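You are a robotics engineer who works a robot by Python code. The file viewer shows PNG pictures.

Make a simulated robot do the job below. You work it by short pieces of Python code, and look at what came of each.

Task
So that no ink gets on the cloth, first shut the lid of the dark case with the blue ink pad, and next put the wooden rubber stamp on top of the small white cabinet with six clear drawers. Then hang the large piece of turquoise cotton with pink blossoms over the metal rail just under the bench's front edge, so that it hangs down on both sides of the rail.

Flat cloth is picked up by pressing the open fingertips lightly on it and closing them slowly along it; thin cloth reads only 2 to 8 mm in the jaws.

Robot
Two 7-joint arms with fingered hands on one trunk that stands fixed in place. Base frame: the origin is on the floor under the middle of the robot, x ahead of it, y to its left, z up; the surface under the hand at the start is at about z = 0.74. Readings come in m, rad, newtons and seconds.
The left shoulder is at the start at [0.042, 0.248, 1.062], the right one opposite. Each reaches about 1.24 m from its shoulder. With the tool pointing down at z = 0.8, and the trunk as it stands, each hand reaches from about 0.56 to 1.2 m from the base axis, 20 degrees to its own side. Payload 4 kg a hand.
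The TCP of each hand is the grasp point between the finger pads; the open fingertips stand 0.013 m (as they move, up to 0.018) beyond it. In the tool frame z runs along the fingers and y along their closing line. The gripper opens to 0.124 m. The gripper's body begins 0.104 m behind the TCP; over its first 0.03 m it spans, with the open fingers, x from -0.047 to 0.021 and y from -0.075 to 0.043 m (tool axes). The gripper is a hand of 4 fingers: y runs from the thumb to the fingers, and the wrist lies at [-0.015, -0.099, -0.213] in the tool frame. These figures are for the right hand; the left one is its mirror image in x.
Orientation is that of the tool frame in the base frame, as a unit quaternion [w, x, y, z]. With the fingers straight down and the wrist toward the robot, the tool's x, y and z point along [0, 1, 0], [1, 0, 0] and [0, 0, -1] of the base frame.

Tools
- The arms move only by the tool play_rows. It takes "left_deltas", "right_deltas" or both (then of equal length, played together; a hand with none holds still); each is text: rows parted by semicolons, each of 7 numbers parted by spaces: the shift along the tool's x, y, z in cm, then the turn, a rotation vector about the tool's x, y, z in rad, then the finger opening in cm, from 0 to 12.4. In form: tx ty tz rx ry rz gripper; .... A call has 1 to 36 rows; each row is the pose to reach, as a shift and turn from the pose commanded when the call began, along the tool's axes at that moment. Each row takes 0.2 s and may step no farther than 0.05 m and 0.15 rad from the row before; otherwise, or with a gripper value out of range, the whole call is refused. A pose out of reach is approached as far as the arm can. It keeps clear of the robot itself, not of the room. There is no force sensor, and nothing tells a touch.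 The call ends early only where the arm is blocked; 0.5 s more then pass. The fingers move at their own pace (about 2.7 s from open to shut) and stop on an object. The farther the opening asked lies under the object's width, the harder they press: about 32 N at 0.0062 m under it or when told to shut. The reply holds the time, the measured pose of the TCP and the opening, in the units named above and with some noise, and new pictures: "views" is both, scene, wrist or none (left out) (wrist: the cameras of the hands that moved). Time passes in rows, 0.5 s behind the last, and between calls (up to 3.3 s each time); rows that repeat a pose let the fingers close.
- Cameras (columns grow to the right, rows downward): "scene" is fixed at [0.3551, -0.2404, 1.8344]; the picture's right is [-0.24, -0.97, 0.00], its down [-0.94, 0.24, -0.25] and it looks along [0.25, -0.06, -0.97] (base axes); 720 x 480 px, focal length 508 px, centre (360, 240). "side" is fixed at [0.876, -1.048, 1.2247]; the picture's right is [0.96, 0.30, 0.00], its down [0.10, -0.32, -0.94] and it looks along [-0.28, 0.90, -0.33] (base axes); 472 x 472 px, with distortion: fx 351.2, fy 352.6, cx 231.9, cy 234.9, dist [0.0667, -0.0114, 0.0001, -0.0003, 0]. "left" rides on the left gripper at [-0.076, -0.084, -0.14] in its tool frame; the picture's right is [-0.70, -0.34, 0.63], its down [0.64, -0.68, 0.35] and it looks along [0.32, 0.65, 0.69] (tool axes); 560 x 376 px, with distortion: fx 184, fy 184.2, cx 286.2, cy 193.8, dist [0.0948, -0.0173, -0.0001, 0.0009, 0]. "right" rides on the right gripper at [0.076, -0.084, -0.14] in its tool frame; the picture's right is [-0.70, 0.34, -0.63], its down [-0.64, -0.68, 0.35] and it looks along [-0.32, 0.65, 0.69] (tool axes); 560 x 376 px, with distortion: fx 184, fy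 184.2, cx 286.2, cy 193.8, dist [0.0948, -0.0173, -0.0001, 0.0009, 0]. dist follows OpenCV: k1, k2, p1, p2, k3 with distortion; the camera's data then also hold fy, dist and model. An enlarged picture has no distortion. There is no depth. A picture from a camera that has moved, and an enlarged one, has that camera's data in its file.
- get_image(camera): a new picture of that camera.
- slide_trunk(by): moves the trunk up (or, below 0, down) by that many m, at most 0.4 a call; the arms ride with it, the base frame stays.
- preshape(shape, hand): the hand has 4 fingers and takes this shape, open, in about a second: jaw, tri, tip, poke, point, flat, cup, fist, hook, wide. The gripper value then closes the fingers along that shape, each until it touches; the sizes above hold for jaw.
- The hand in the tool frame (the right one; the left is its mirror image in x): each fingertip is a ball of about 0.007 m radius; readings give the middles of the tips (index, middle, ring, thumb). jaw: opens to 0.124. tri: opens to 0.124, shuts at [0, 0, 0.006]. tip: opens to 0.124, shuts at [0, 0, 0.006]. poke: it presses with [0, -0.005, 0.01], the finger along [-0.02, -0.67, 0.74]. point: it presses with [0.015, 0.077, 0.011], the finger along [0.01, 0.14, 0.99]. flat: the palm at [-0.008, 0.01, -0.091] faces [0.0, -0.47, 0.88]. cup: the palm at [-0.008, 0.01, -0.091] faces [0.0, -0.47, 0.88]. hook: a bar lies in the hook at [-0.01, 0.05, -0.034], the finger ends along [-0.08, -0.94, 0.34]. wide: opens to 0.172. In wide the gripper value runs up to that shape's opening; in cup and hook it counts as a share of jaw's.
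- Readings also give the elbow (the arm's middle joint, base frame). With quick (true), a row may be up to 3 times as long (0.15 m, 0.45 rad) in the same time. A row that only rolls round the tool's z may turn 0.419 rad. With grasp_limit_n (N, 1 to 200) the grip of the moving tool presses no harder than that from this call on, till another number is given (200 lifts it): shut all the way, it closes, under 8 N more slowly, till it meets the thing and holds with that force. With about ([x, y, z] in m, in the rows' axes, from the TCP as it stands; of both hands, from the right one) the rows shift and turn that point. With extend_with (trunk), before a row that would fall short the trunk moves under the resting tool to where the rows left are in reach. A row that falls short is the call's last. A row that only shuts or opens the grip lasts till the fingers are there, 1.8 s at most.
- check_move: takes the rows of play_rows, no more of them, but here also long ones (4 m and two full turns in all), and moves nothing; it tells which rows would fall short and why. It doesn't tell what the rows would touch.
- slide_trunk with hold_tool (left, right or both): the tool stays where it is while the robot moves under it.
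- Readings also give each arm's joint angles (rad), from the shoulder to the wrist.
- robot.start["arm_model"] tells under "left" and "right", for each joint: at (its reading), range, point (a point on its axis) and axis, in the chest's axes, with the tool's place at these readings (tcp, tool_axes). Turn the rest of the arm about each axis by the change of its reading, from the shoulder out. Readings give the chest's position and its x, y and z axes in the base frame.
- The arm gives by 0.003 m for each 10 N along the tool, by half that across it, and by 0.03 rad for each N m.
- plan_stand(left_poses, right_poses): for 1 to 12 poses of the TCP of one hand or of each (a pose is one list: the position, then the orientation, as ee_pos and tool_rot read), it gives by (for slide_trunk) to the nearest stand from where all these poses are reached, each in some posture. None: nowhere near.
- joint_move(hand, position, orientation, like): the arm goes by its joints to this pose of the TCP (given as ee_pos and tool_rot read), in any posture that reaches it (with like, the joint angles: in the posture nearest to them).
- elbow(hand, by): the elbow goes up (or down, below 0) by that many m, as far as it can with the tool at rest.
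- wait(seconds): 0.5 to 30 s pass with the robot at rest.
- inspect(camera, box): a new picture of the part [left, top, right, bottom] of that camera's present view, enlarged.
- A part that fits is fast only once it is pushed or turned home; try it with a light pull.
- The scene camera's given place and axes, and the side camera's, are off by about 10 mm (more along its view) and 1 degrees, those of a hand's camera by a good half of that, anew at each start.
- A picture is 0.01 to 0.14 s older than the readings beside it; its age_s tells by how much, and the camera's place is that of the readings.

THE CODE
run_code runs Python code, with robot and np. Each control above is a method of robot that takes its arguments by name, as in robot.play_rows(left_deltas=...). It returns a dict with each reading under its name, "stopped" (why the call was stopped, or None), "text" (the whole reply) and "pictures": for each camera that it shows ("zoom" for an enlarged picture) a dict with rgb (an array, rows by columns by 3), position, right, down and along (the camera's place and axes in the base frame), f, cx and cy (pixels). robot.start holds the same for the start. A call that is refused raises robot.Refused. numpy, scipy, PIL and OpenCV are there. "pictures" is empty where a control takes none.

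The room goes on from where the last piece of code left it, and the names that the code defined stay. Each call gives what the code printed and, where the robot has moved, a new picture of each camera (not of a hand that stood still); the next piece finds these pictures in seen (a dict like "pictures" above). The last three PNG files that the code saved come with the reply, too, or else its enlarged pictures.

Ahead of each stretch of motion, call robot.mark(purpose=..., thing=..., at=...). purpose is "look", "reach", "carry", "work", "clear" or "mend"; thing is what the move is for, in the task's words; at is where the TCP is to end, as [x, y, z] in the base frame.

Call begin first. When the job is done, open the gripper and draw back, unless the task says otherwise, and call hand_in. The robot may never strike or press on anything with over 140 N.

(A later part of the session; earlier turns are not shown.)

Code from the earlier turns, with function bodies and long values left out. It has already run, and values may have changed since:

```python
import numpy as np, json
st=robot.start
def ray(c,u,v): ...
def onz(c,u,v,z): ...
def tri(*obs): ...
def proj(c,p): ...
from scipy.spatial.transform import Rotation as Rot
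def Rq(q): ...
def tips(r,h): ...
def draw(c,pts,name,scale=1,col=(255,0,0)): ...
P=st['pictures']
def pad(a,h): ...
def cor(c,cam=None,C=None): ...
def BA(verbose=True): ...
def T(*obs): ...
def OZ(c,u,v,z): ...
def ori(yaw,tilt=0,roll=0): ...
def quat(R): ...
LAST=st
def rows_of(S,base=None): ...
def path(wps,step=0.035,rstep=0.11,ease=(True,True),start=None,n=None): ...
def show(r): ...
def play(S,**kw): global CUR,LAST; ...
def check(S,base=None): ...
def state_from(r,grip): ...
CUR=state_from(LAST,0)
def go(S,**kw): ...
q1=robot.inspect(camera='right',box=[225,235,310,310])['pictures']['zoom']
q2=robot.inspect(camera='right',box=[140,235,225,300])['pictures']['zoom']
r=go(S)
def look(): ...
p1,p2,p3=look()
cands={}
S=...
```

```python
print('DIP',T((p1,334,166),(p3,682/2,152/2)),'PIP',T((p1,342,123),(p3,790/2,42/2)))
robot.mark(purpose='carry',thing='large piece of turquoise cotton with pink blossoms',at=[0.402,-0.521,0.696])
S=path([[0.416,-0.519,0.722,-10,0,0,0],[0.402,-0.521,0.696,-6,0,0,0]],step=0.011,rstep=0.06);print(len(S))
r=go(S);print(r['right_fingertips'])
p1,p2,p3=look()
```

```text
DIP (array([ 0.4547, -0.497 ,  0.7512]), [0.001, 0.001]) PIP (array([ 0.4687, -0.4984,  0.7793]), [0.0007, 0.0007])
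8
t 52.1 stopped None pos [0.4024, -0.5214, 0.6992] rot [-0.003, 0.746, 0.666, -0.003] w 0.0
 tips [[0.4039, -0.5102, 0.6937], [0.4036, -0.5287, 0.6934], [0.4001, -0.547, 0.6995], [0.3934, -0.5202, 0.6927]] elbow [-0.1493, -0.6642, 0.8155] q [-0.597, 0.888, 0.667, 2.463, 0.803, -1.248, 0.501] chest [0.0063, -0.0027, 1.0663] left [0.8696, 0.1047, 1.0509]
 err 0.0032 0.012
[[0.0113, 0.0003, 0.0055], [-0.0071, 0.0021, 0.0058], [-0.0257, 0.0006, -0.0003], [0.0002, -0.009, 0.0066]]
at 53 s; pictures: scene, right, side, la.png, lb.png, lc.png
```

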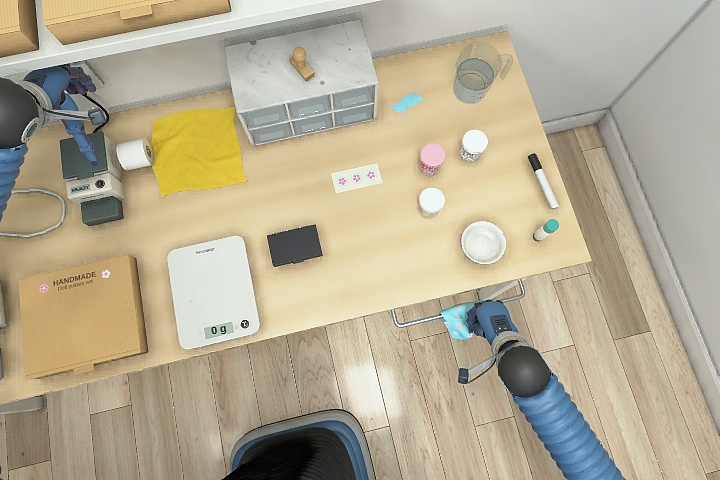

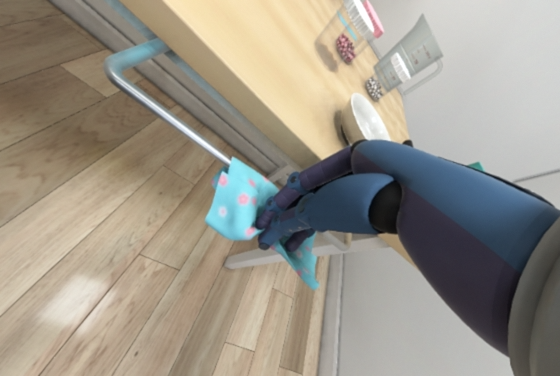

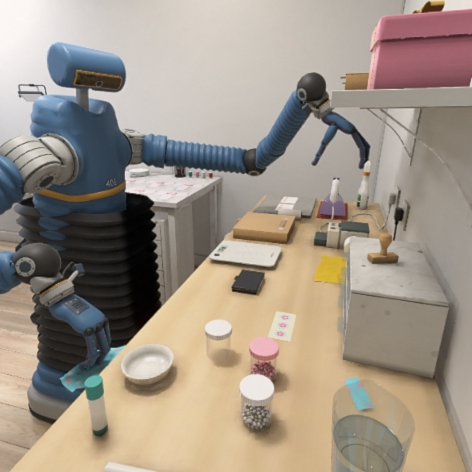

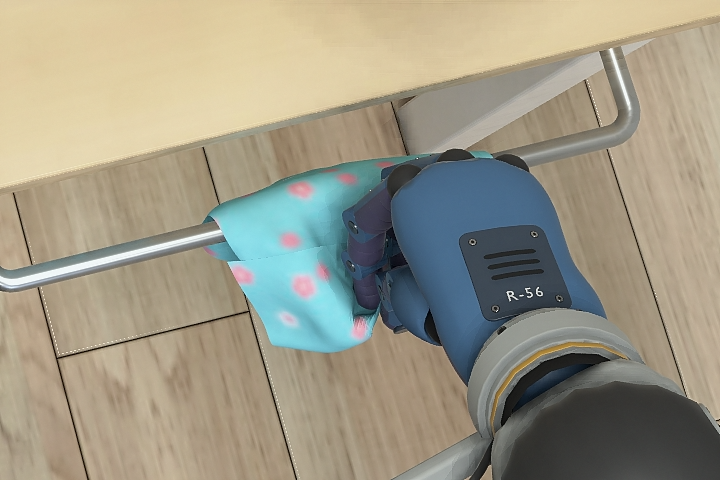

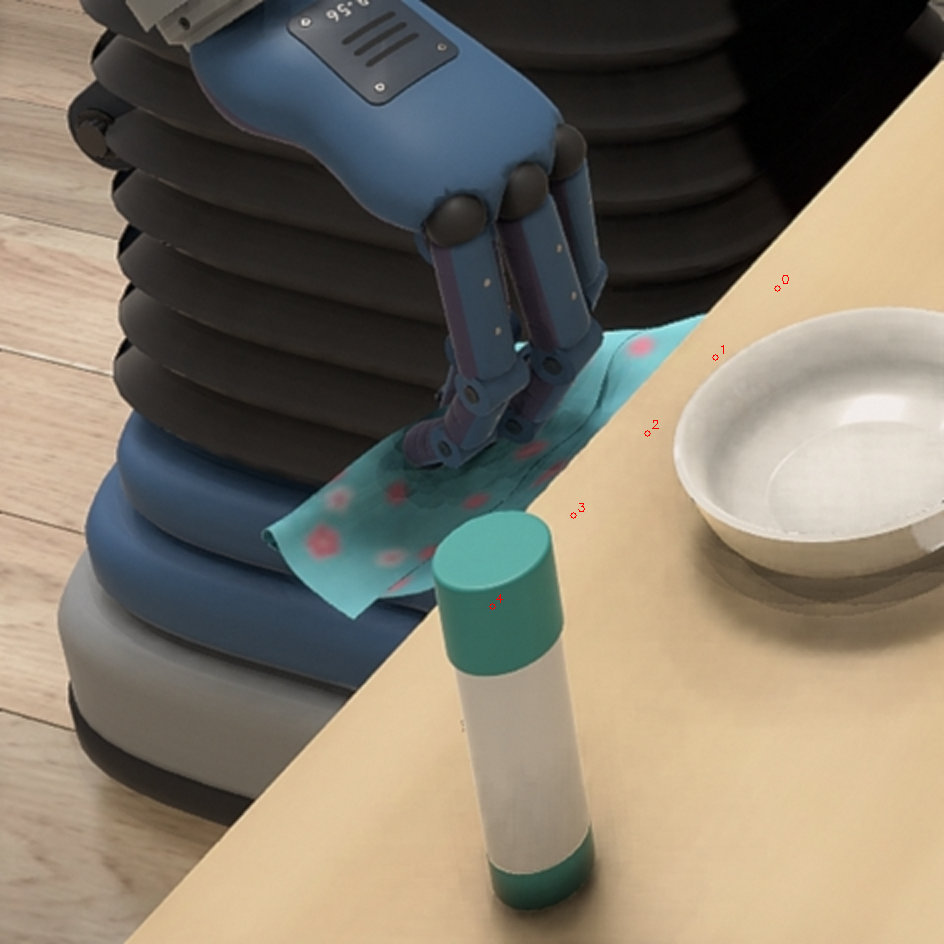

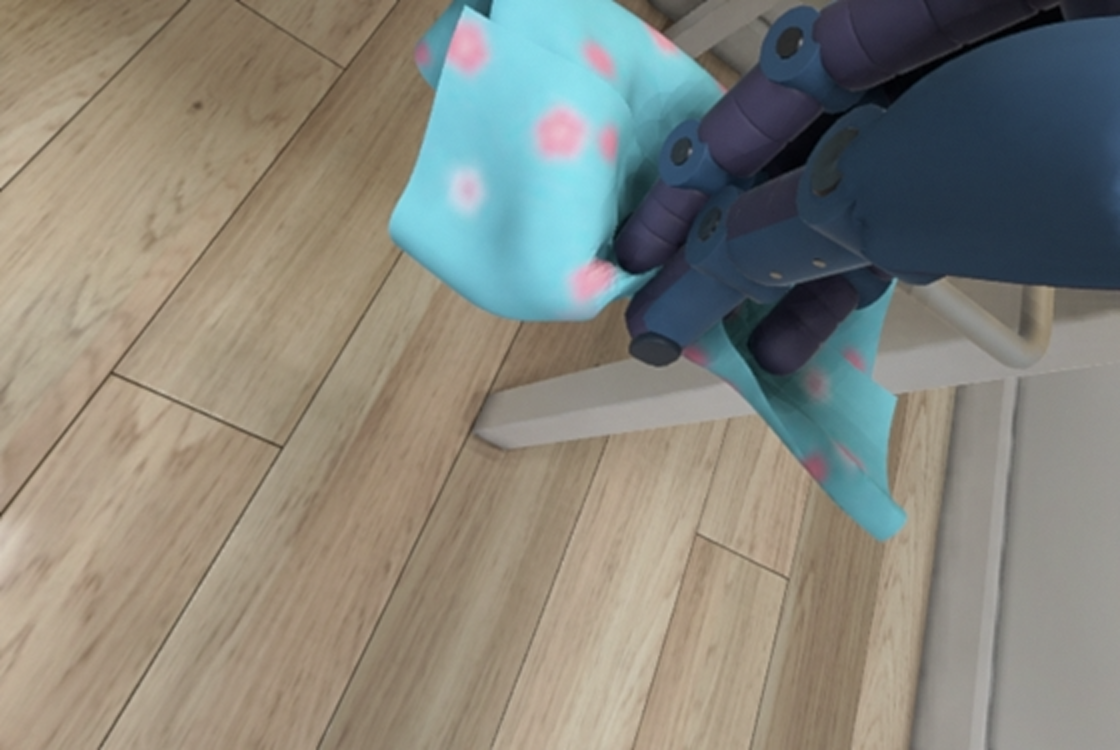

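```python
q3=robot.inspect(camera='right',box=[190,140,300,250])['pictures']['zoom'];q3['cam']='right'
q4=robot.inspect(camera='scene',box=[432,292,492,346])['pictures']['zoom'];q4['cam']='scene'
print('flap L corner',T((p1,228,262),(p3,466/2,6/2)),'fold L',T((p1,272,345),(p3,390/2,235/2)))
print('hem pink',T((p1,209,252),(p3,422/2,55/2)))
print('small pink',T((p1,290,240),(p3,598/2,60/2)),'big',T((p1,301,189),(p3,662/2,40/2)))
print('fold R',T((p2,265/2,535/2),(p3,890/2,535/2)),'flap R corner',T((p2,355/2,617/2),(p3,896/2,397/2)))
print('on rail',OZ(p1,215,222,0.686),OZ(p1,493,155,0.686))
```

```text
flap L corner (array([ 0.4309, -0.4535,  0.6891]), [0.0005, 0.0005]) fold L (array([ 0.3925, -0.4684,  0.6608]), [0.0011, 0.0011])
hem pink (array([ 0.4399, -0.4543,  0.6476]), [0.0008, 0.0008])
small pink (array([ 0.4331, -0.4808,  0.6981]), [0.0003, 0.0003]) big (array([ 0.454 , -0.4936,  0.6915]), [0.0006, 0.0006])
fold R (array([ 0.3755, -0.5897,  0.6969]), [0.0012, 0.0012]) flap R corner (array([ 0.4123, -0.5977,  0.6832]), [0.0013, 0.0013])
on rail [ 0.4493 -0.4529  0.686 ] [ 0.449  -0.5822  0.686 ]
at 53 s; pictures: 149_zoom.png, 150_zoom.png
```

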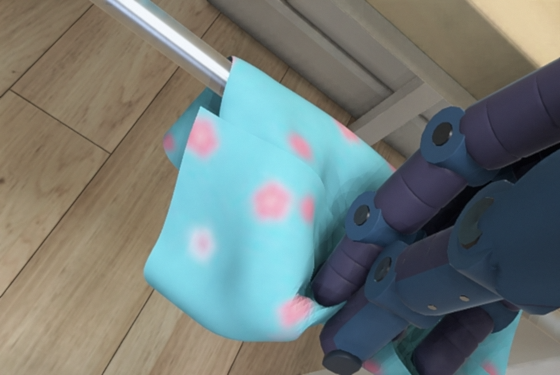

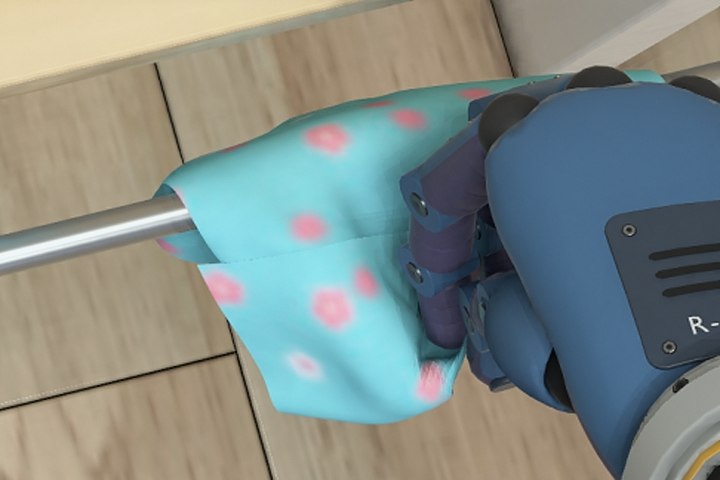

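```python
A=np.array([[0.405,-0.521,0.697,-6,0,0,0],[0.410,-0.521,0.698,-6,0,0,0],[0.413,-0.521,0.699,-6,0,0,0]])
B=np.array([[0.411,-0.521,0.699,-6,0,0,0.9],[0.407,-0.521,0.700,-6,0,0,1.8],[0.403,-0.522,0.702,-6,0,0,2.7],[0.399,-0.523,0.706,-5,0,0,3.6],[0.397,-0.526,0.714,-4,0,0,4.4],[0.396,-0.531,0.726,-3,0,0,4.4],[0.396,-0.535,0.736,-2,0,0,4.4]])
C=np.array([[0.396,-0.56,0.80,0,0,0,8],[0.41,-0.59,0.90,0,0,0,12.4]])
t=robot.check_move(right_deltas=rows_of(np.vstack([A,B,C])))['text'];print(t)
if t.startswith('every'):
    robot.mark(purpose='carry',thing='large piece of turquoise cotton with pink blossoms',at=[0.413,-0.521,0.699])
    r=go(A)
    robot.mark(purpose='clear',thing='large piece of turquoise cotton with pink blossoms',at=[0.396,-0.535,0.736])
    r=go(B);print(r['right_fingertips'])
    p1,p2,p3=look()
```

```text
every row is in reach
right fingertips at the last pose, as now bent (base frame): [[0.41, -0.578, 0.898], [0.412, -0.596, 0.897], [0.41, -0.614, 0.903], [0.401, -0.589, 0.897]]
t 53.7 stopped None pos [0.4118, -0.522, 0.7022] rot [-0.003, 0.746, 0.666, -0.003] w 0.0
 tips [[0.4133, -0.5108, 0.6967], [0.413, -0.5293, 0.6964], [0.4095, -0.5476, 0.7025], [0.4028, -0.5208, 0.6957]] elbow [-0.1348, -0.6743, 0.8182] q [-0.572, 0.911, 0.651, 2.45, 0.806, -1.255, 0.517] chest [0.0064, -0.0027, 1.0663] left [0.8696, 0.1045, 1.0509]
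 err 0.0036 0.012
t 55.8 stopped None pos [0.3948, -0.5348, 0.7395] rot [-0.002, 0.722, 0.692, -0.003] w 0.0452
 tips [[0.4235, -0.5287, 0.7347], [0.423, -0.5447, 0.7338], [0.4235, -0.5611, 0.7388], [0.3648, -0.5328, 0.733]] elbow [-0.1518, -0.6751, 0.829] q [-0.627, 0.904, 0.808, 2.468, 0.96, -1.274, 0.398] chest [0.0071, -0.0021, 1.0654] left [0.8695, 0.1047, 1.051]
 err 0.0037 0.01
[[0.0073, 0.0284, 0.0046], [-0.0087, 0.0286, 0.0055], [-0.0251, 0.0298, 0.0005], [0.0007, -0.03, 0.0067]]
at 56 s; pictures: scene, right, side, la.png, lb.png, lc.png
```

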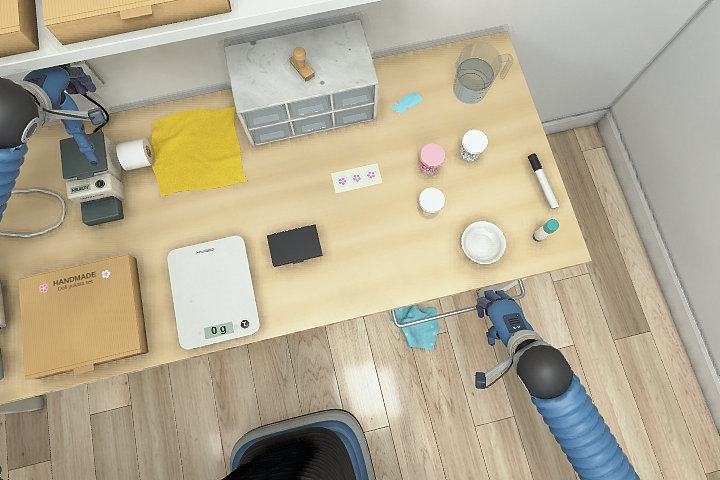

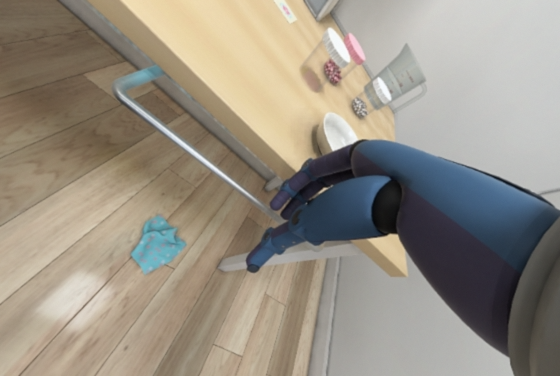

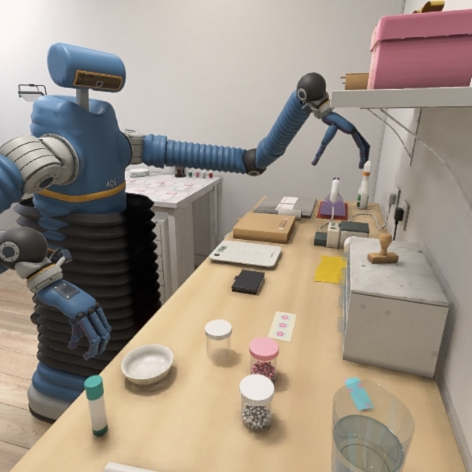

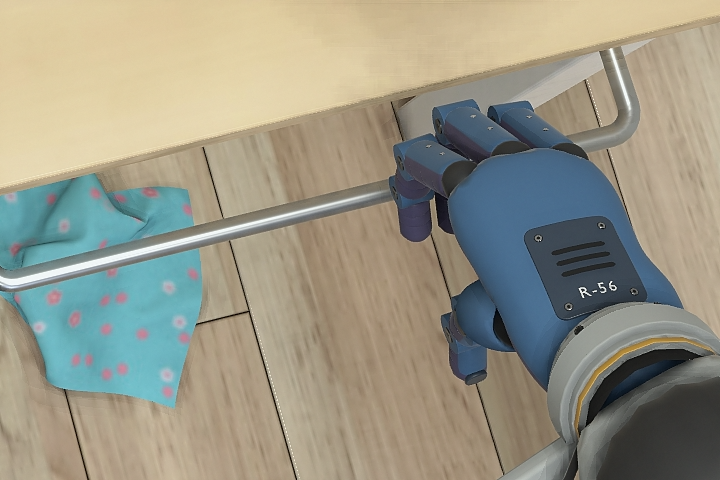

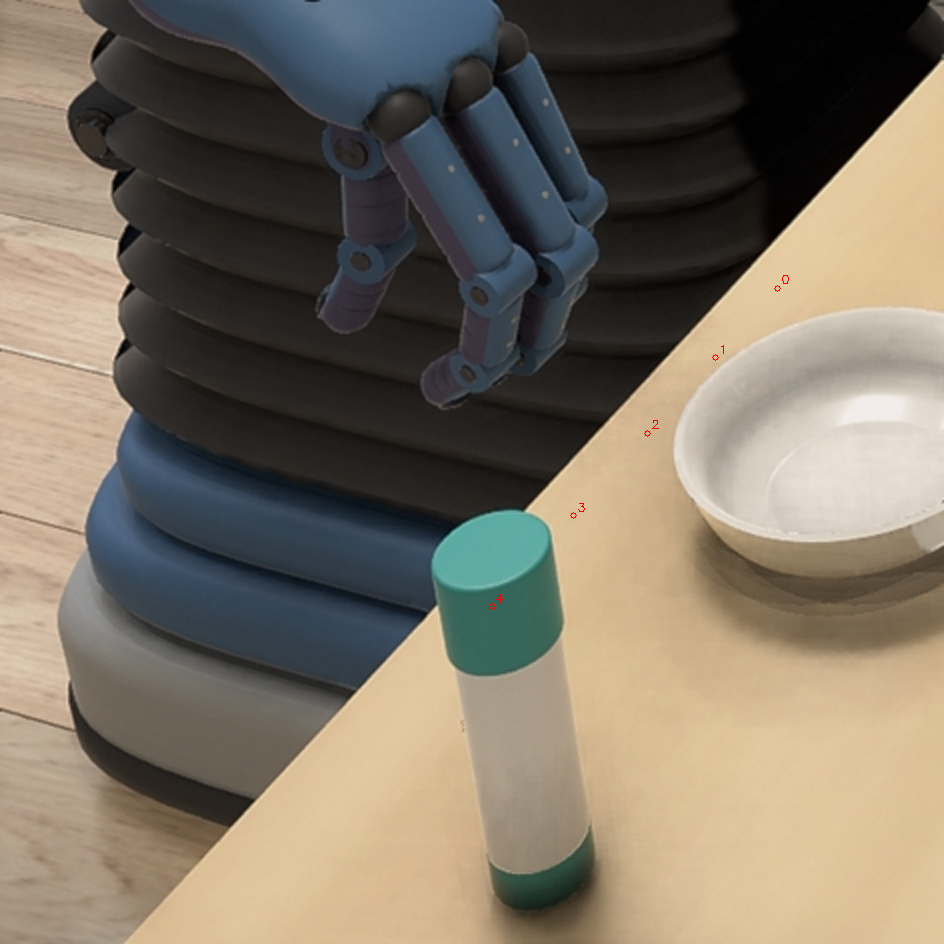

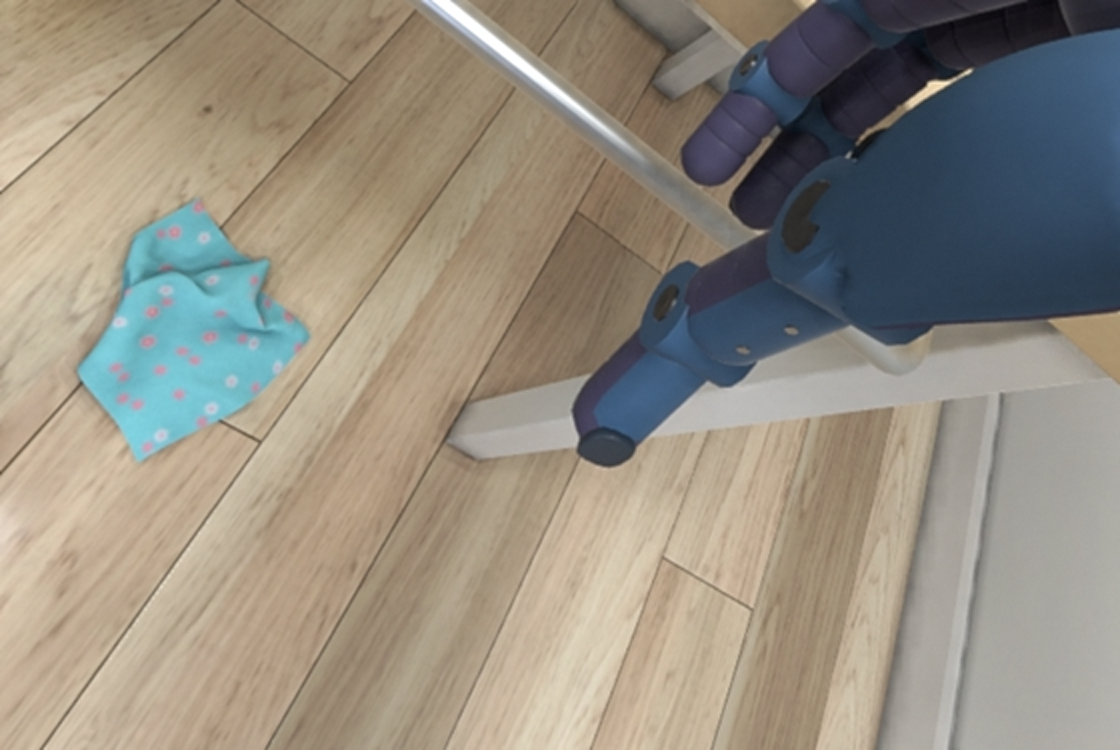

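```python
u1=robot.inspect(camera='scene',box=[380,295,455,360])['pictures']['zoom'];u1['cam']='scene'
u2=robot.inspect(camera='right',box=[120,205,200,282])['pictures']['zoom'];u2['cam']='right'
draw(cor(u1),[],'u1.png',scale=1.5);draw(cor(u2),[],'u2.png',scale=2)
print(LAST['text'])
print('base outline',[OZ(dict(P['scene'],cam='scene'),u,v,0.15).tolist() for u,v in [(235,445),(250,430),(335,410),(358,420),(375,475)]])
print('leg foot',OZ(p3,445/2,440/2,0),OZ(p3,478/2,459/2,0),OZ(p3,468/2,403/2,0))
```

```text
time_s: 55.8
left_ee_pos: [0.8695, 0.1047, 1.051]
left_tool_rot: [-0.001, 0.707, 0.707, 0.0]
left_grip_width: 0.1239
left_shape: jaw
left_fingertips: [[-0.0081, 0.0689, 0.0042], [0.0088, 0.0684, 0.0049], [0.0258, 0.0698, -0.0006], [0.0, -0.0687, 0.0007]]
left_joint angles: [1.541, 0.422, -0.862, 1.555, 0.81, -1.773, 0.777]
left_elbow: [0.5261, 0.4345, 0.9978]
right_ee_pos: [0.3948, -0.5348, 0.7395]
right_tool_rot: [-0.002, 0.722, 0.692, -0.003]
right_grip_width: 0.0452
right_shape: jaw
right_fingertips: [[0.0073, 0.0284, 0.0046], [-0.0087, 0.0286, 0.0055], [-0.0251, 0.0298, 0.0005], [0.0007, -0.03, 0.0067]]
right_joint angles: [-0.627, 0.904, 0.808, 2.468, 0.96, -1.274, 0.398]
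right_elbow: [-0.1518, -0.6751, 0.829]
right joints allow a turn about the tool's z of: [0.349, -3.84]
trunk travel left (down, up): [-0.225, 0.252]
chest position: [0.0071, -0.0021, 1.0654]
chest axes: [[0.9877, 0.0003, -0.1561], [0.0, 1.0, 0.0024], [0.1561, -0.0024, 0.9877]]
base outline [[0.2515, 0.1791, 0.15], [0.2836, 0.1262, 0.15], [0.2792, -0.1442, 0.15], [0.2333, -0.2075, 0.15], [0.067, -0.2209, 0.15]]
leg foot [ 0.5075 -0.7278  0.    ] [ 0.5076 -0.767   0.    ] [ 0.5473 -0.7294  0.    ]
at 56 s; pictures: u1.png, u2.png
```

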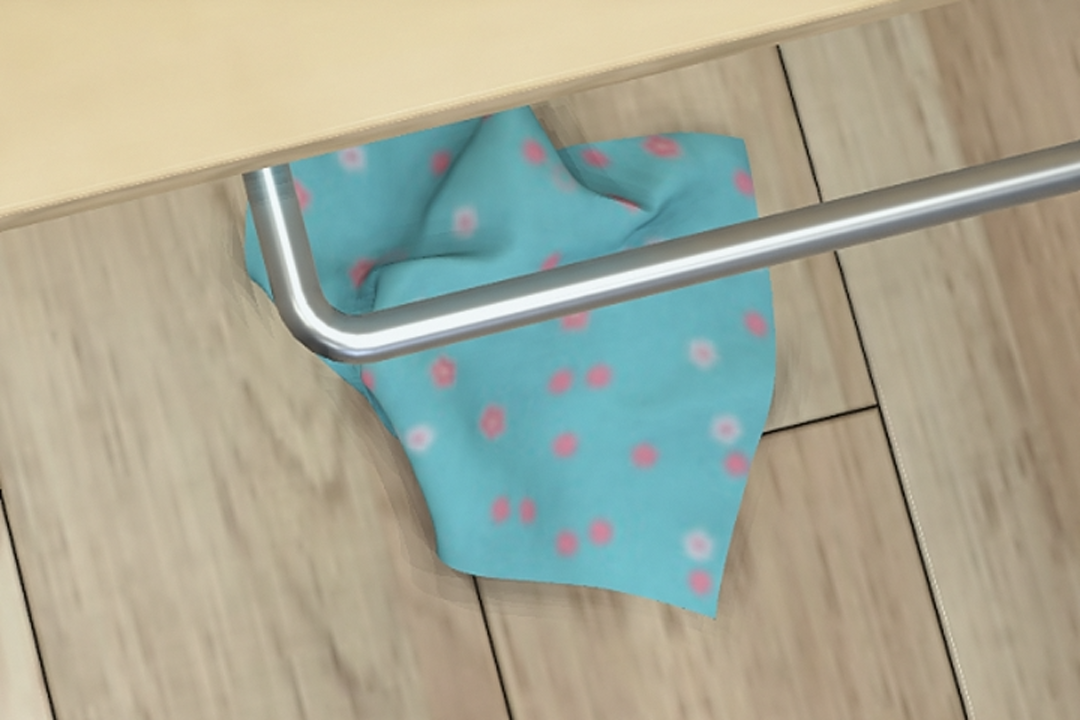

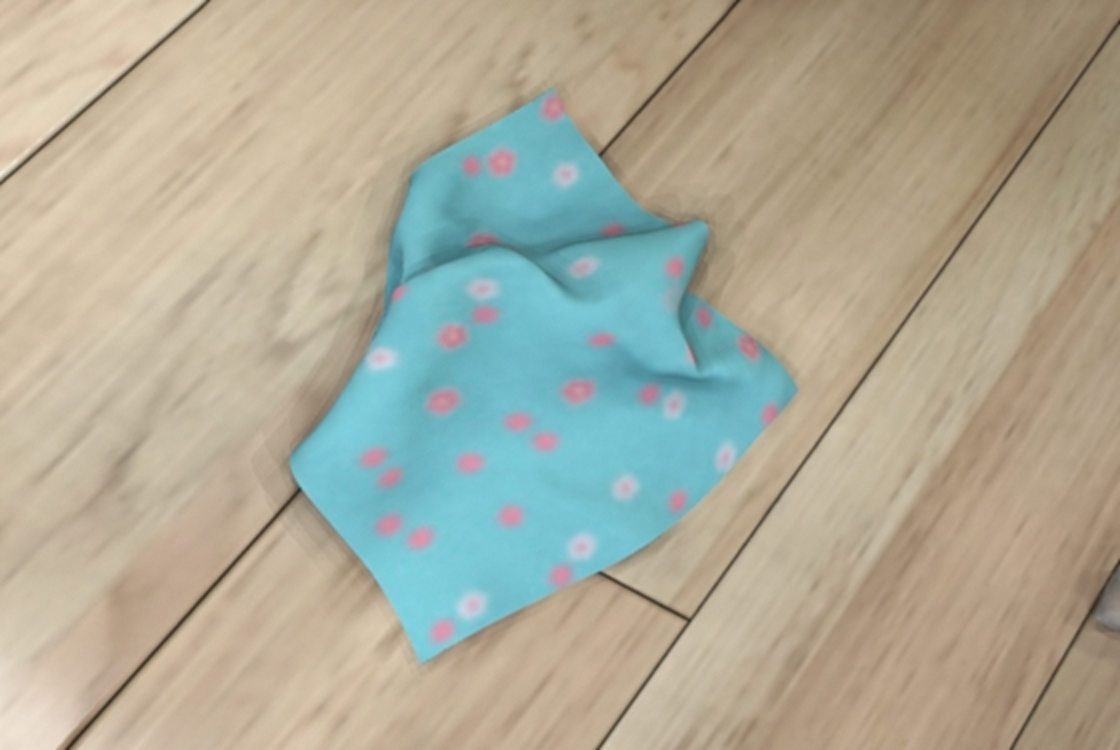

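```python
for n,a,b in [('FR',(716,619),(422,662)),('FL',(746,139),(798,391)),('white mid',(703,353),(625,488)),('white',(726,429),(582,547)),('pink hem',(756,323),(678,501)),('white R',(698,545),(472,605)),('big',(492,421),(443,402)),('white hump',(465,221),(584,267)),('pair',(598,377),(545,441)),('fold corner',(445,565),(291,463))]:
    print(n,T((u1,a[0]/1.5,a[1]/1.5),(u2,b[0]/2,b[1]/2)),OZ(u1,a[0]/1.5,a[1]/1.5,0.002),OZ(u2,b[0]/2,b[1]/2,0.002))
print('BL',OZ(u2,553/2,88/2,0.002))
AM=st['arm_model']['right']
def fk(q,chest=None,axes=None):
    chest=np.array(LAST['chest position']) if chest is None else chest
    Ax=np.array(LAST['chest axes']).T if axes is None else axes
    R=np.eye(3);t=np.zeros(3);pts=[]
    for i in range(7):
        p=np.array(AM['point'][i]);a=np.array(AM['axis'][i]);a=a/np.linalg.norm(a)
        pts.append(R@p+t)
        Ri=Rot.from_rotvec(a*(q[i]-AM['at'][i])).as_matrix()
        t=R@(p-Ri@p)+t;R=R@Ri
    tcp=R@np.array(AM['tcp'])+t;Rt=R@np.array(AM['tool_axes']).T
    return chest+np.array(pts)@Ax.T,chest+Ax@tcp,Ax@Rt
pts,tcp,Rt=fk(LAST['right_joint angles']);print(pts.round(3),tcp.round(4),Rt.round(2))
print(np.linalg.norm(pts[3]-pts[1]),np.linalg.norm(pts[5]-pts[3]))
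```

```text
FR (array([ 0.3831, -0.5166, -0.0014]), [0.0008, 0.0008]) [ 0.3837 -0.5166  0.002 ] [ 0.3821 -0.5159  0.002 ]
FL (array([ 0.5296, -0.5695, -0.0148]), [0.0009, 0.0009]) [ 0.5285 -0.5674  0.002 ] [ 0.5252 -0.5667  0.002 ]
white mid (array([ 0.4658, -0.5371, -0.014 ]), [0.0009, 0.0009]) [ 0.4654 -0.5352  0.002 ] [ 0.4626 -0.535   0.002 ]
white (array([ 0.4406, -0.5377, -0.0134]), [0.0008, 0.0008]) [ 0.4404 -0.5359  0.002 ] [ 0.4379 -0.5358  0.002 ]
pink hem (array([ 0.4714, -0.557 , -0.0172]), [0.0008, 0.0008]) [ 0.4706 -0.5544  0.002 ] [ 0.4676 -0.5543  0.002 ]
white R (array([ 0.4069, -0.5187, -0.0122]), [0.001, 0.001]) [ 0.4073 -0.5173  0.002 ] [ 0.4047 -0.5172  0.002 ]
big (array([ 0.4599, -0.4634, -0.0029]), [0.001, 0.001]) [ 0.4604 -0.4635  0.002 ] [ 0.4583 -0.4627  0.002 ]
white hump (array([ 0.523 , -0.4701,  0.0096]), [0.0008, 0.0008]) [ 0.5242 -0.4717  0.002 ] [ 0.5244 -0.4696  0.002 ]
pair (array([ 0.4662, -0.5016, -0.011 ]), [0.0008, 0.0008]) [ 0.4659 -0.5003  0.002 ] [ 0.4634 -0.5004  0.002 ]
fold corner (array([ 0.4196, -0.4374, -0.0051]), [0.0009, 0.0009]) [ 0.4202 -0.4371  0.002 ] [ 0.418  -0.4371  0.002 ]
BL [ 0.577 -0.415  0.002]
[[ 4.200e-02 -1.620e-01  1.061e+00]
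 [ 4.200e-02 -2.470e-01  1.061e+00]
 [-2.600e-02 -3.700e-01  9.930e-01]
 [-1.520e-01 -6.720e-01  8.300e-01]
 [ 1.000e-03 -6.510e-01  8.630e-01]
 [ 2.940e-01 -5.420e-01  9.580e-01]
 [ 3.260e-01 -5.440e-01  9.140e-01]] [ 0.3926 -0.5319  0.7447] [[ 0.04  1.   -0.  ]
 [ 1.   -0.04 -0.  ]
 [-0.   -0.   -1.  ]]
0.5212494644206899 0.4814387103615267
at 56 s; pictures: none, as the robot has not moved
```

```python
def pose(s): return [float(v) for v in s[:3]]+quat(ori(*s[3:6]))
hem_mid=np.array([0.4555,-0.549]);nin=np.array([np.cos(np.radians(70)),np.sin(np.radians(70))])
Gf=hem_mid+nin*0.034;print(Gf)
r=robot.plan_stand(right_poses=[pose([*Gf,0.012,70,-1.5,0])]);print(r['text'])
r=robot.plan_stand(right_poses=[pose([*Gf,-0.04,70,-1.5,0]),pose([0.34,-0.55,0.4,70,0,0])]);print(r['text'])
print(robot.check_move(right_deltas=rows_of(np.array([[0.345,-0.57,0.735,40,0,0,3.4],[0.335,-0.57,0.62,60,0,0,3.4],[0.34,-0.55,0.4,70,0,0,3.4],[0.42,-0.53,0.2,70,0,0,3.4],[*Gf,0.08,70,0,0,3.4],[*Gf,0.012,70,-1.5,0,3.4]])))['text'])
for y in (-0.52,-0.54):
  print(robot.check_move(right_deltas=rows_of(np.array([[0.43,y,0.745,0,5,0,0],[0.40,y,0.71,0,15,0,0],[0.39,y,0.675,0,30,0,0],[0.405,y,0.64,0,50,0,0],[0.42,y,0.63,0,60,0,0],[0.36,y-0.03,0.62,10,60,0,3]])))['text'])
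```

```text
[ 0.46712868 -0.51705045]
by: -0.2
by: -0.2
every row is in reach
right fingertips at the last pose, as now bent (base frame): [[0.465, -0.492, 0.009], [0.481, -0.497, 0.009], [0.496, -0.502, 0.013], [0.452, -0.55, 0.009]]
every row is in reach
right fingertips at the last pose, as now bent (base frame): [[0.376, -0.539, 0.646], [0.379, -0.556, 0.646], [0.378, -0.573, 0.649], [0.349, -0.552, 0.594]]
every row is in reach
right fingertips at the last pose, as now bent (base frame): [[0.376, -0.559, 0.646], [0.379, -0.576, 0.646], [0.377, -0.593, 0.649], [0.349, -0.572, 0.594]]
at 56 s; pictures: scene, side
```

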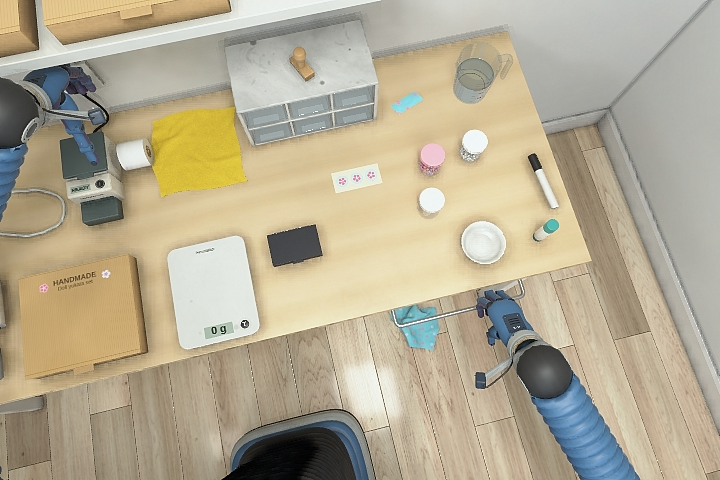

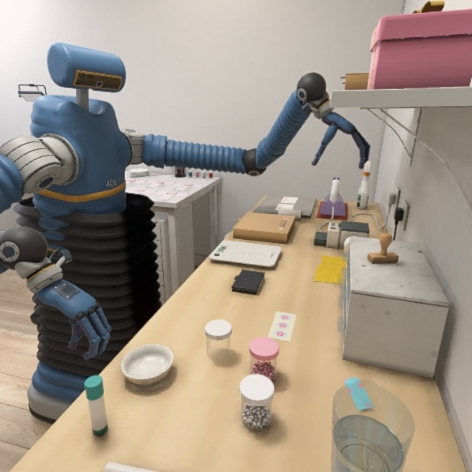

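```python
for z in (0.005,0.0,-0.01,-0.02,-0.04):
    print(z,robot.check_move(right_deltas=rows_of(np.array([[0.345,-0.57,0.735,40,0,0,3.4],[0.335,-0.57,0.62,60,0,0,3.4],[0.34,-0.55,0.4,70,0,0,3.4],[0.42,-0.53,0.2,70,0,0,3.4],[*Gf,0.08,70,0,0,3.4],[*Gf,z,70,-1.5,0,3.4]])))['text'])
```

```text
0.005 every row is in reach
right fingertips at the last pose, as now bent (base frame): [[0.465, -0.492, 0.002], [0.481, -0.497, 0.002], [0.496, -0.502, 0.006], [0.452, -0.55, 0.002]]
0.0 every row is in reach
right fingertips at the last pose, as now bent (base frame): [[0.465, -0.492, -0.003], [0.481, -0.497, -0.003], [0.496, -0.502, 0.001], [0.452, -0.55, -0.003]]
-0.01 right hand would fall short: row 6 (row 6: the arm is stretched; short by 0.007 m and 0.0 rad; the last pose is in reach with the trunk moved by -0.1 m; with extend_with the robot looks for a place from which the rows are in reach)
right fingertips at the last pose, as now bent (base frame): [[0.465, -0.492, -0.013], [0.481, -0.497, -0.013], [0.496, -0.502, -0.009], [0.452, -0.55, -0.013]]
-0.02 right hand would fall short: row 6 (row 6: the arm is stretched; short by 0.018 m and 0.0 rad; the last pose is in reach with the trunk moved by -0.1 m; with extend_with the robot looks for a place from which the rows are in reach)
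right fingertips at the last pose, as now bent (base frame): [[0.465, -0.492, -0.023], [0.481, -0.498, -0.023], [0.496, -0.502, -0.019], [0.452, -0.55, -0.023]]
-0.04 right hand would fall short: row 6 (row 6: the arm is stretched; short by 0.038 m and 0.0 rad; the last pose is in reach with the trunk moved by -0.1 m; with extend_with the robot looks for a place from which the rows are in reach)
right fingertips at the last pose, as now bent (base frame): [[0.465, -0.492, -0.043], [0.48, -0.498, -0.043], [0.496, -0.502, -0.039], [0.452, -0.55, -0.043]]
at 56 s; pictures: scene, side
```

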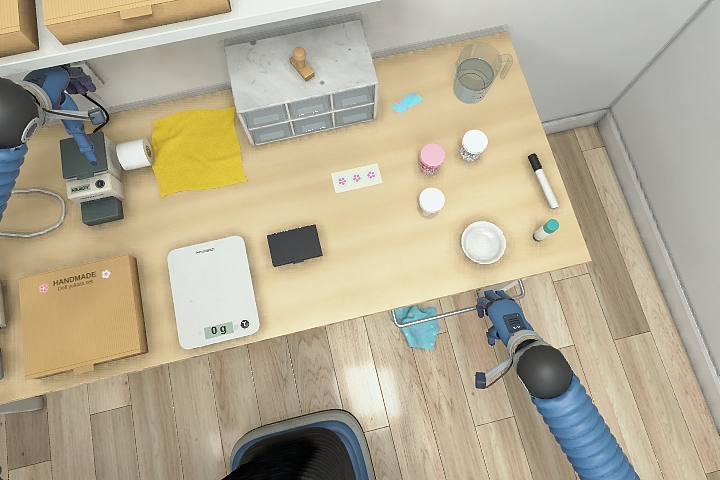

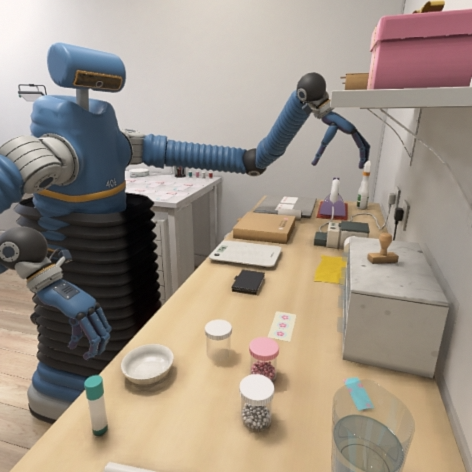

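```python
robot.mark(purpose='mend',thing='large piece of turquoise cotton with pink blossoms',at=[0.466,-0.517,0.045])
S=path([[0.35,-0.572,0.715,32,0,0,3.4],[0.332,-0.577,0.62,56,0,0,3.4],[0.332,-0.562,0.42,66,0,0,3.4],[0.40,-0.536,0.22,66,0,0,3.4],[0.458,-0.52,0.09,66,-1,0,3.4],[0.466,-0.517,0.045,66,-1.3,0,3.4]],step=0.04,rstep=0.12)
print(len(S))
r=go(S);print(r['right_fingertips'])
v1=robot.inspect(camera='scene',box=[380,295,455,360])['pictures']['zoom'];v1['cam']='scene'
v2=robot.inspect(camera='right',box=[130,130,400,376])['pictures']['zoom'];v2['cam']='right'
```

```text
27
t 62.9 stopped None pos [0.4603, -0.5211, 0.0474] rot [-0.007, 0.212, 0.977, -0.014] w 0.0353
 tips [[0.4627, -0.4961, 0.0414], [0.4787, -0.5026, 0.042], [0.4929, -0.5091, 0.0465], [0.4493, -0.5455, 0.0419]] elbow [0.1112, -0.4807, 0.6026] q [0.232, 0.476, -0.162, 0.742, 1.438, -0.958, -1.962] chest [0.0068, -0.0023, 1.0663] left [0.8695, 0.1046, 1.051]
 err 0.0074 0.014
time_s: 62.9
left_ee_pos: [0.8695, 0.1046, 1.051]
left_tool_rot: [-0.001, 0.707, 0.707, 0.0]
left_grip_width: 0.1239
left_shape: jaw
left_fingertips: [[-0.0081, 0.0689, 0.0042], [0.0088, 0.0684, 0.0049], [0.0258, 0.0698, -0.0006], [0.0, -0.0687, 0.0007]]
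left_joint angles: [1.541, 0.421, -0.862, 1.559, 0.808, -1.775, 0.778]
left_elbow: [0.5247, 0.4369, 0.9936]
right_ee_pos: [0.4603, -0.5211, 0.0474]
right_tool_rot: [-0.007, 0.212, 0.977, -0.014]
right_grip_width: 0.0353
right_shape: jaw
right_fingertips: [[0.0081, 0.0239, 0.0053], [-0.0091, 0.0246, 0.0046], [-0.0247, 0.0245, 0.0], [-0.0002, -0.0266, 0.0063]]
right_joint angles: [0.232, 0.476, -0.162, 0.742, 1.438, -0.958, -1.962]
right_elbow: [0.1112, -0.4807, 0.6026]
right joints allow a turn about the tool's z of: [1.571, -1.571]
trunk travel left (down, up): [-0.225, 0.252]
chest position: [0.0068, -0.0023, 1.0663]
chest axes: [[0.9876, 0.0003, -0.1569], [0.0, 1.0, 0.0016], [0.1569, -0.0016, 0.9876]]
[[0.0081, 0.0239, 0.0053], [-0.0091, 0.0246, 0.0046], [-0.0247, 0.0245, 0.0], [-0.0002, -0.0266, 0.0063]]
at 63 s; pictures: scene, right, side, 176_zoom.png, 177_zoom.png
```

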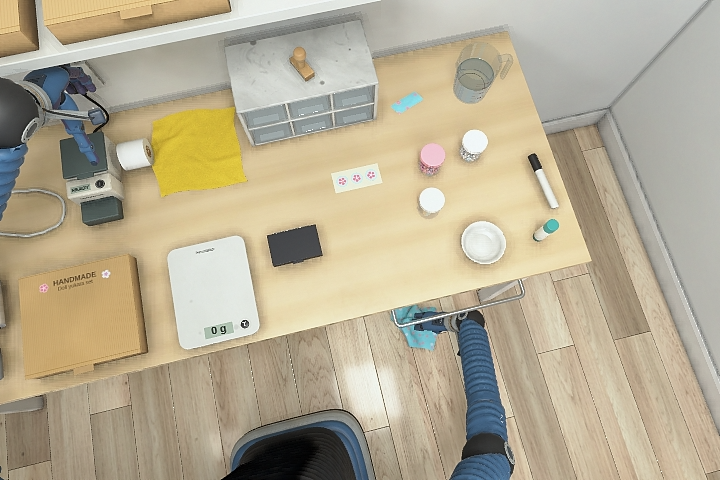

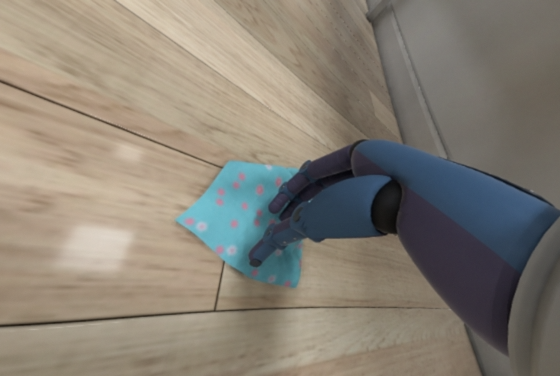

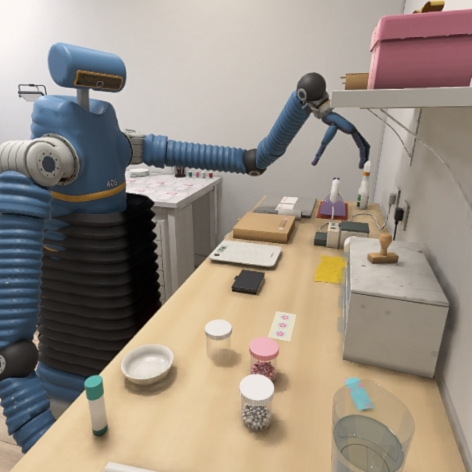

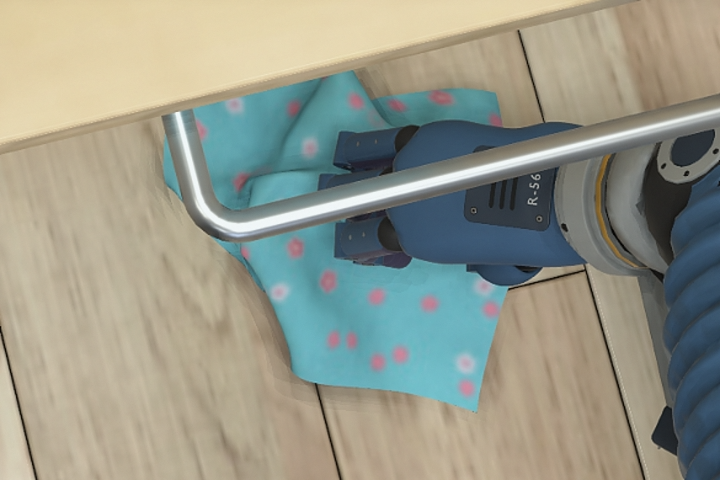

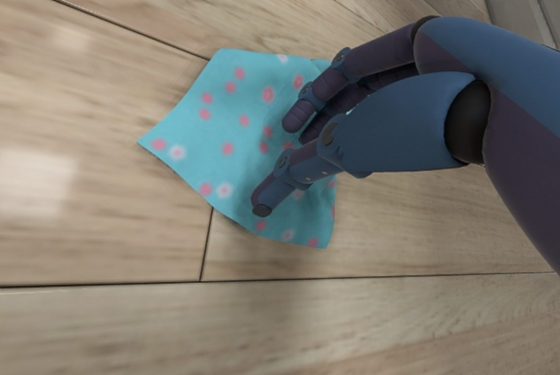

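```python
for n,a,b,c in [('FR',(716,619),(422,662),(138,142)),('FL',(746,139),(798,391),(328,249)),('white',(726,429),(582,547),(224,190)),('pinkhem',(737,465),(561,576),(206,189)),('pink hem2',(756,323),(678,501),(261,226)),('white R',(698,545),(472,605),(177,153)),('big',(492,421),(443,402),(268,94)),('p',(644,456),(511,516),(228,149)),('p2',(565,445),(470,463),(244,120))]:
    print(n,T((u1,a[0]/1.5,a[1]/1.5),(u2,b[0]/2,b[1]/2),(v2,*c)),OZ(v2,*c,0.002))
print('floor joint',T((u1,877/1.5,405/1.5),(u2,690/2,620/2),(v2,201,281)))
hem=[OZ(v2,u,v,0.002) for u,v in [(138,142),(175,172),(213,206),(245,229),(280,243),(328,249)]];print(np.array(hem))
```

```text
FR (array([ 3.836e-01, -5.165e-01,  5.000e-04]), [0.0003, 0.0014, 0.0012]) [ 0.3847 -0.517   0.002 ]
FL (array([ 0.5269, -0.567 ,  0.0031]), [0.0015, 0.0019, 0.0006]) [ 0.5286 -0.5673  0.002 ]
white (array([ 0.4394, -0.5359,  0.0017]), [0.001, 0.0015, 0.0005]) [ 0.4399 -0.5361  0.002 ]
pinkhem (array([ 0.4279, -0.5365,  0.0006]), [0.0008, 0.0016, 0.0009]) [ 0.4283 -0.5371  0.002 ]
pink hem2 (array([ 4.696e-01, -5.548e-01,  3.000e-04]), [0.0011, 0.0017, 0.0008]) [ 0.4694 -0.5554  0.002 ]
white R (array([ 0.4066, -0.5177, -0.0018]), [0.0008, 0.0016, 0.0008]) [ 0.4066 -0.5188  0.002 ]
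big (array([ 0.4588, -0.4627,  0.0094]), [0.0012, 0.0016, 0.0004]) [ 0.4631 -0.4583  0.002 ]
p (array([ 4.377e-01, -5.084e-01,  1.000e-04]), [0.0007, 0.0016, 0.001]) [ 0.4379 -0.5093  0.002 ]
p2 (array([ 0.4467, -0.4846, -0.0005]), [0.001, 0.0015, 0.0005]) [ 0.4462 -0.4857  0.002 ]
floor joint (array([ 0.4353, -0.5858,  0.    ]), [0.0012, 0.0017, 0.0008])
[[ 0.3847 -0.517   0.002 ]
 [ 0.4081 -0.5301  0.002 ]
 [ 0.4345 -0.5464  0.002 ]
 [ 0.458  -0.5579  0.002 ]
 [ 0.4853 -0.565   0.002 ]
 [ 0.5286 -0.5673  0.002 ]]
at 63 s; pictures: none, as the robot has not moved
```

```python
robot.mark(purpose='mend',thing='large piece of turquoise cotton with pink blossoms',at=[0.467,-0.521,0.014])
S=path([[0.472,-0.5175,0.028,66,-0.8,0,3.4],[0.472,-0.5175,0.0135,66,-0.8,0,3.4]],step=0.008,ease=(False,True));print(S[:,2])
r=go(S);print(r['right_fingertips'])
v3=robot.inspect(camera='right',box=[190,160,350,310])['pictures']['zoom'];v3['cam']='right'
```

```text
[0.03855347 0.03166624 0.02441365 0.01859304 0.01495516 0.0135    ]
t 64.5 stopped None pos [0.4681, -0.5221, 0.0155] rot [-0.005, 0.211, 0.977, -0.007] w 0.0354
 tips [[0.4705, -0.4971, 0.0099], [0.4865, -0.5035, 0.0104], [0.5007, -0.51, 0.0149], [0.4572, -0.5465, 0.0096]] elbow [0.1805, -0.4548, 0.606] q [0.368, 0.422, -0.143, 0.461, 1.47, -0.963, -2.154] chest [0.0072, -0.0021, 1.0663] left [0.8696, 0.1048, 1.0509]
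 err 0.0064 0.01
time_s: 64.5
left_ee_pos: [0.8696, 0.1048, 1.0509]
left_tool_rot: [-0.001, 0.707, 0.707, 0.0]
left_grip_width: 0.1239
left_shape: jaw
left_fingertips: [[-0.0081, 0.0689, 0.0042], [0.0088, 0.0684, 0.0049], [0.0258, 0.0698, -0.0006], [0.0, -0.0687, 0.0007]]
left_joint angles: [1.541, 0.421, -0.862, 1.559, 0.808, -1.775, 0.778]
left_elbow: [0.5247, 0.4369, 0.9936]
right_ee_pos: [0.4681, -0.5221, 0.0155]
right_tool_rot: [-0.005, 0.211, 0.977, -0.007]
right_grip_width: 0.0354
right_shape: jaw
right_fingertips: [[0.0081, 0.0239, 0.0053], [-0.0091, 0.0246, 0.0046], [-0.0247, 0.0245, 0.0], [-0.0002, -0.0266, 0.0063]]
right_joint angles: [0.368, 0.422, -0.143, 0.461, 1.47, -0.963, -2.154]
right_elbow: [0.1805, -0.4548, 0.606]
right joints allow a turn about the tool's z of: [1.571, -0.175]
trunk travel left (down, up): [-0.225, 0.252]
chest position: [0.0072, -0.0021, 1.0663]
chest axes: [[0.9876, 0.0002, -0.1572], [0.0, 1.0, 0.0014], [0.1572, -0.0014, 0.9876]]
[[0.0081, 0.0239, 0.0053], [-0.0091, 0.0246, 0.0046], [-0.0247, 0.0245, 0.0], [-0.0002, -0.0266, 0.0063]]
at 64 s; pictures: scene, right, side, 181_zoom.png
```

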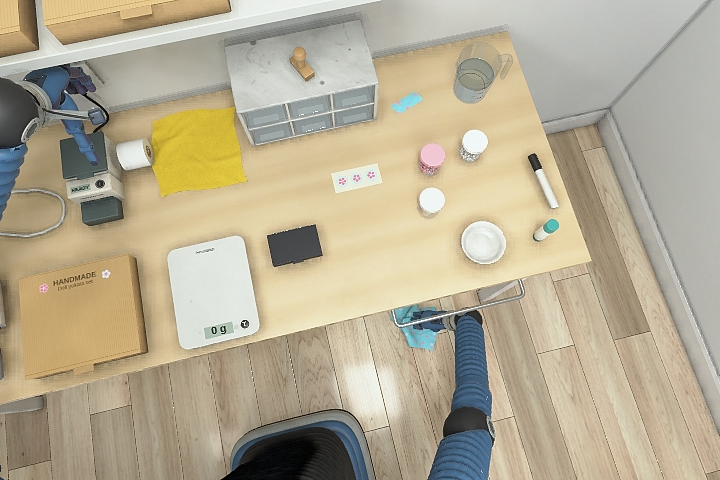

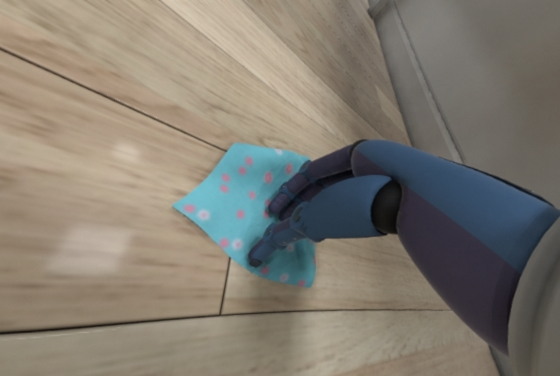

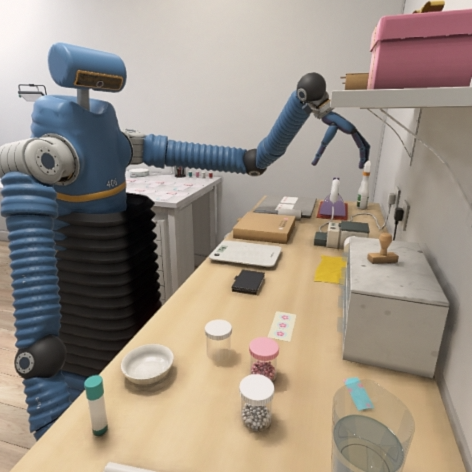

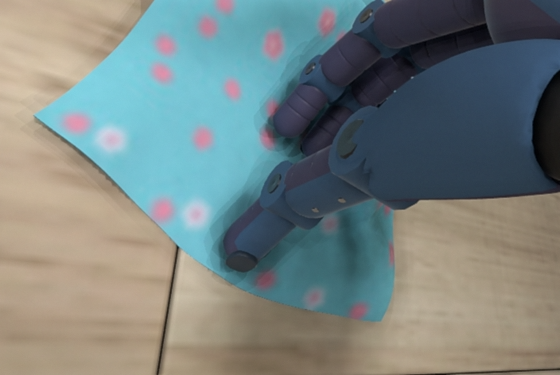

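```python
robot.mark(purpose='mend',thing='large piece of turquoise cotton with pink blossoms',at=[0.467,-0.521,0.011])
b=CUR.copy();b[2]=0.0103
S=[b.copy()]
for g in (3.0,2.5,2.0,1.5,1.0,0.5,0.0):
    c=b.copy();c[6]=g;S.append(c)
r=go(np.array(S),grasp_limit_n=12);print(r['right_fingertips'])
v3=robot.inspect(camera='right',box=[190,160,350,310])['pictures']['zoom'];v3['cam']='right'
v1=robot.inspect(camera='scene',box=[380,295,455,360])['pictures']['zoom'];v1['cam']='scene'
```

```text
t 66.7 stopped None pos [0.4682, -0.5242, 0.0126] rot [-0.007, 0.211, 0.977, -0.009] w 0.0002
 tips [[0.464, -0.5145, 0.0081], [0.4797, -0.5207, 0.0083], [0.4927, -0.5317, 0.0125], [0.4655, -0.5293, 0.007]] elbow [0.1853, -0.4553, 0.6067] q [0.38, 0.419, -0.141, 0.435, 1.471, -0.963, -2.169] chest [0.0068, -0.0018, 1.0663] left [0.8695, 0.1048, 1.051]
 err 0.008 0.014
time_s: 66.7
left_ee_pos: [0.8695, 0.1048, 1.051]
left_tool_rot: [-0.001, 0.707, 0.707, 0.0]
left_grip_width: 0.1239
left_shape: jaw
left_fingertips: [[-0.0081, 0.0689, 0.0042], [0.0088, 0.0684, 0.0049], [0.0258, 0.0698, -0.0006], [0.0, -0.0687, 0.0007]]
left_joint angles: [1.541, 0.421, -0.862, 1.559, 0.808, -1.775, 0.778]
left_elbow: [0.5247, 0.4369, 0.9936]
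right_ee_pos: [0.4682, -0.5242, 0.0126]
right_tool_rot: [-0.007, 0.211, 0.977, -0.009]
right_grip_width: 0.0002
right_shape: jaw
right_fingertips: [[0.0078, 0.0072, 0.0044], [-0.0091, 0.008, 0.004], [-0.0254, 0.0033, -0.0002], [0.0003, -0.0056, 0.0057]]
right_joint angles: [0.38, 0.419, -0.141, 0.435, 1.471, -0.963, -2.169]
right_elbow: [0.1853, -0.4553, 0.6067]
right joints allow a turn about the tool's z of: [1.571, -0.175]
trunk travel left (down, up): [-0.225, 0.252]
chest position: [0.0068, -0.0018, 1.0663]
chest axes: [[0.9876, 0.0002, -0.1569], [0.0, 1.0, 0.0011], [0.1569, -0.0011, 0.9876]]
[[0.0078, 0.0072, 0.0044], [-0.0091, 0.008, 0.004], [-0.0254, 0.0033, -0.0002], [0.0003, -0.0056, 0.0057]]
at 67 s; pictures: scene, right, side, 185_zoom.png, 186_zoom.png
```

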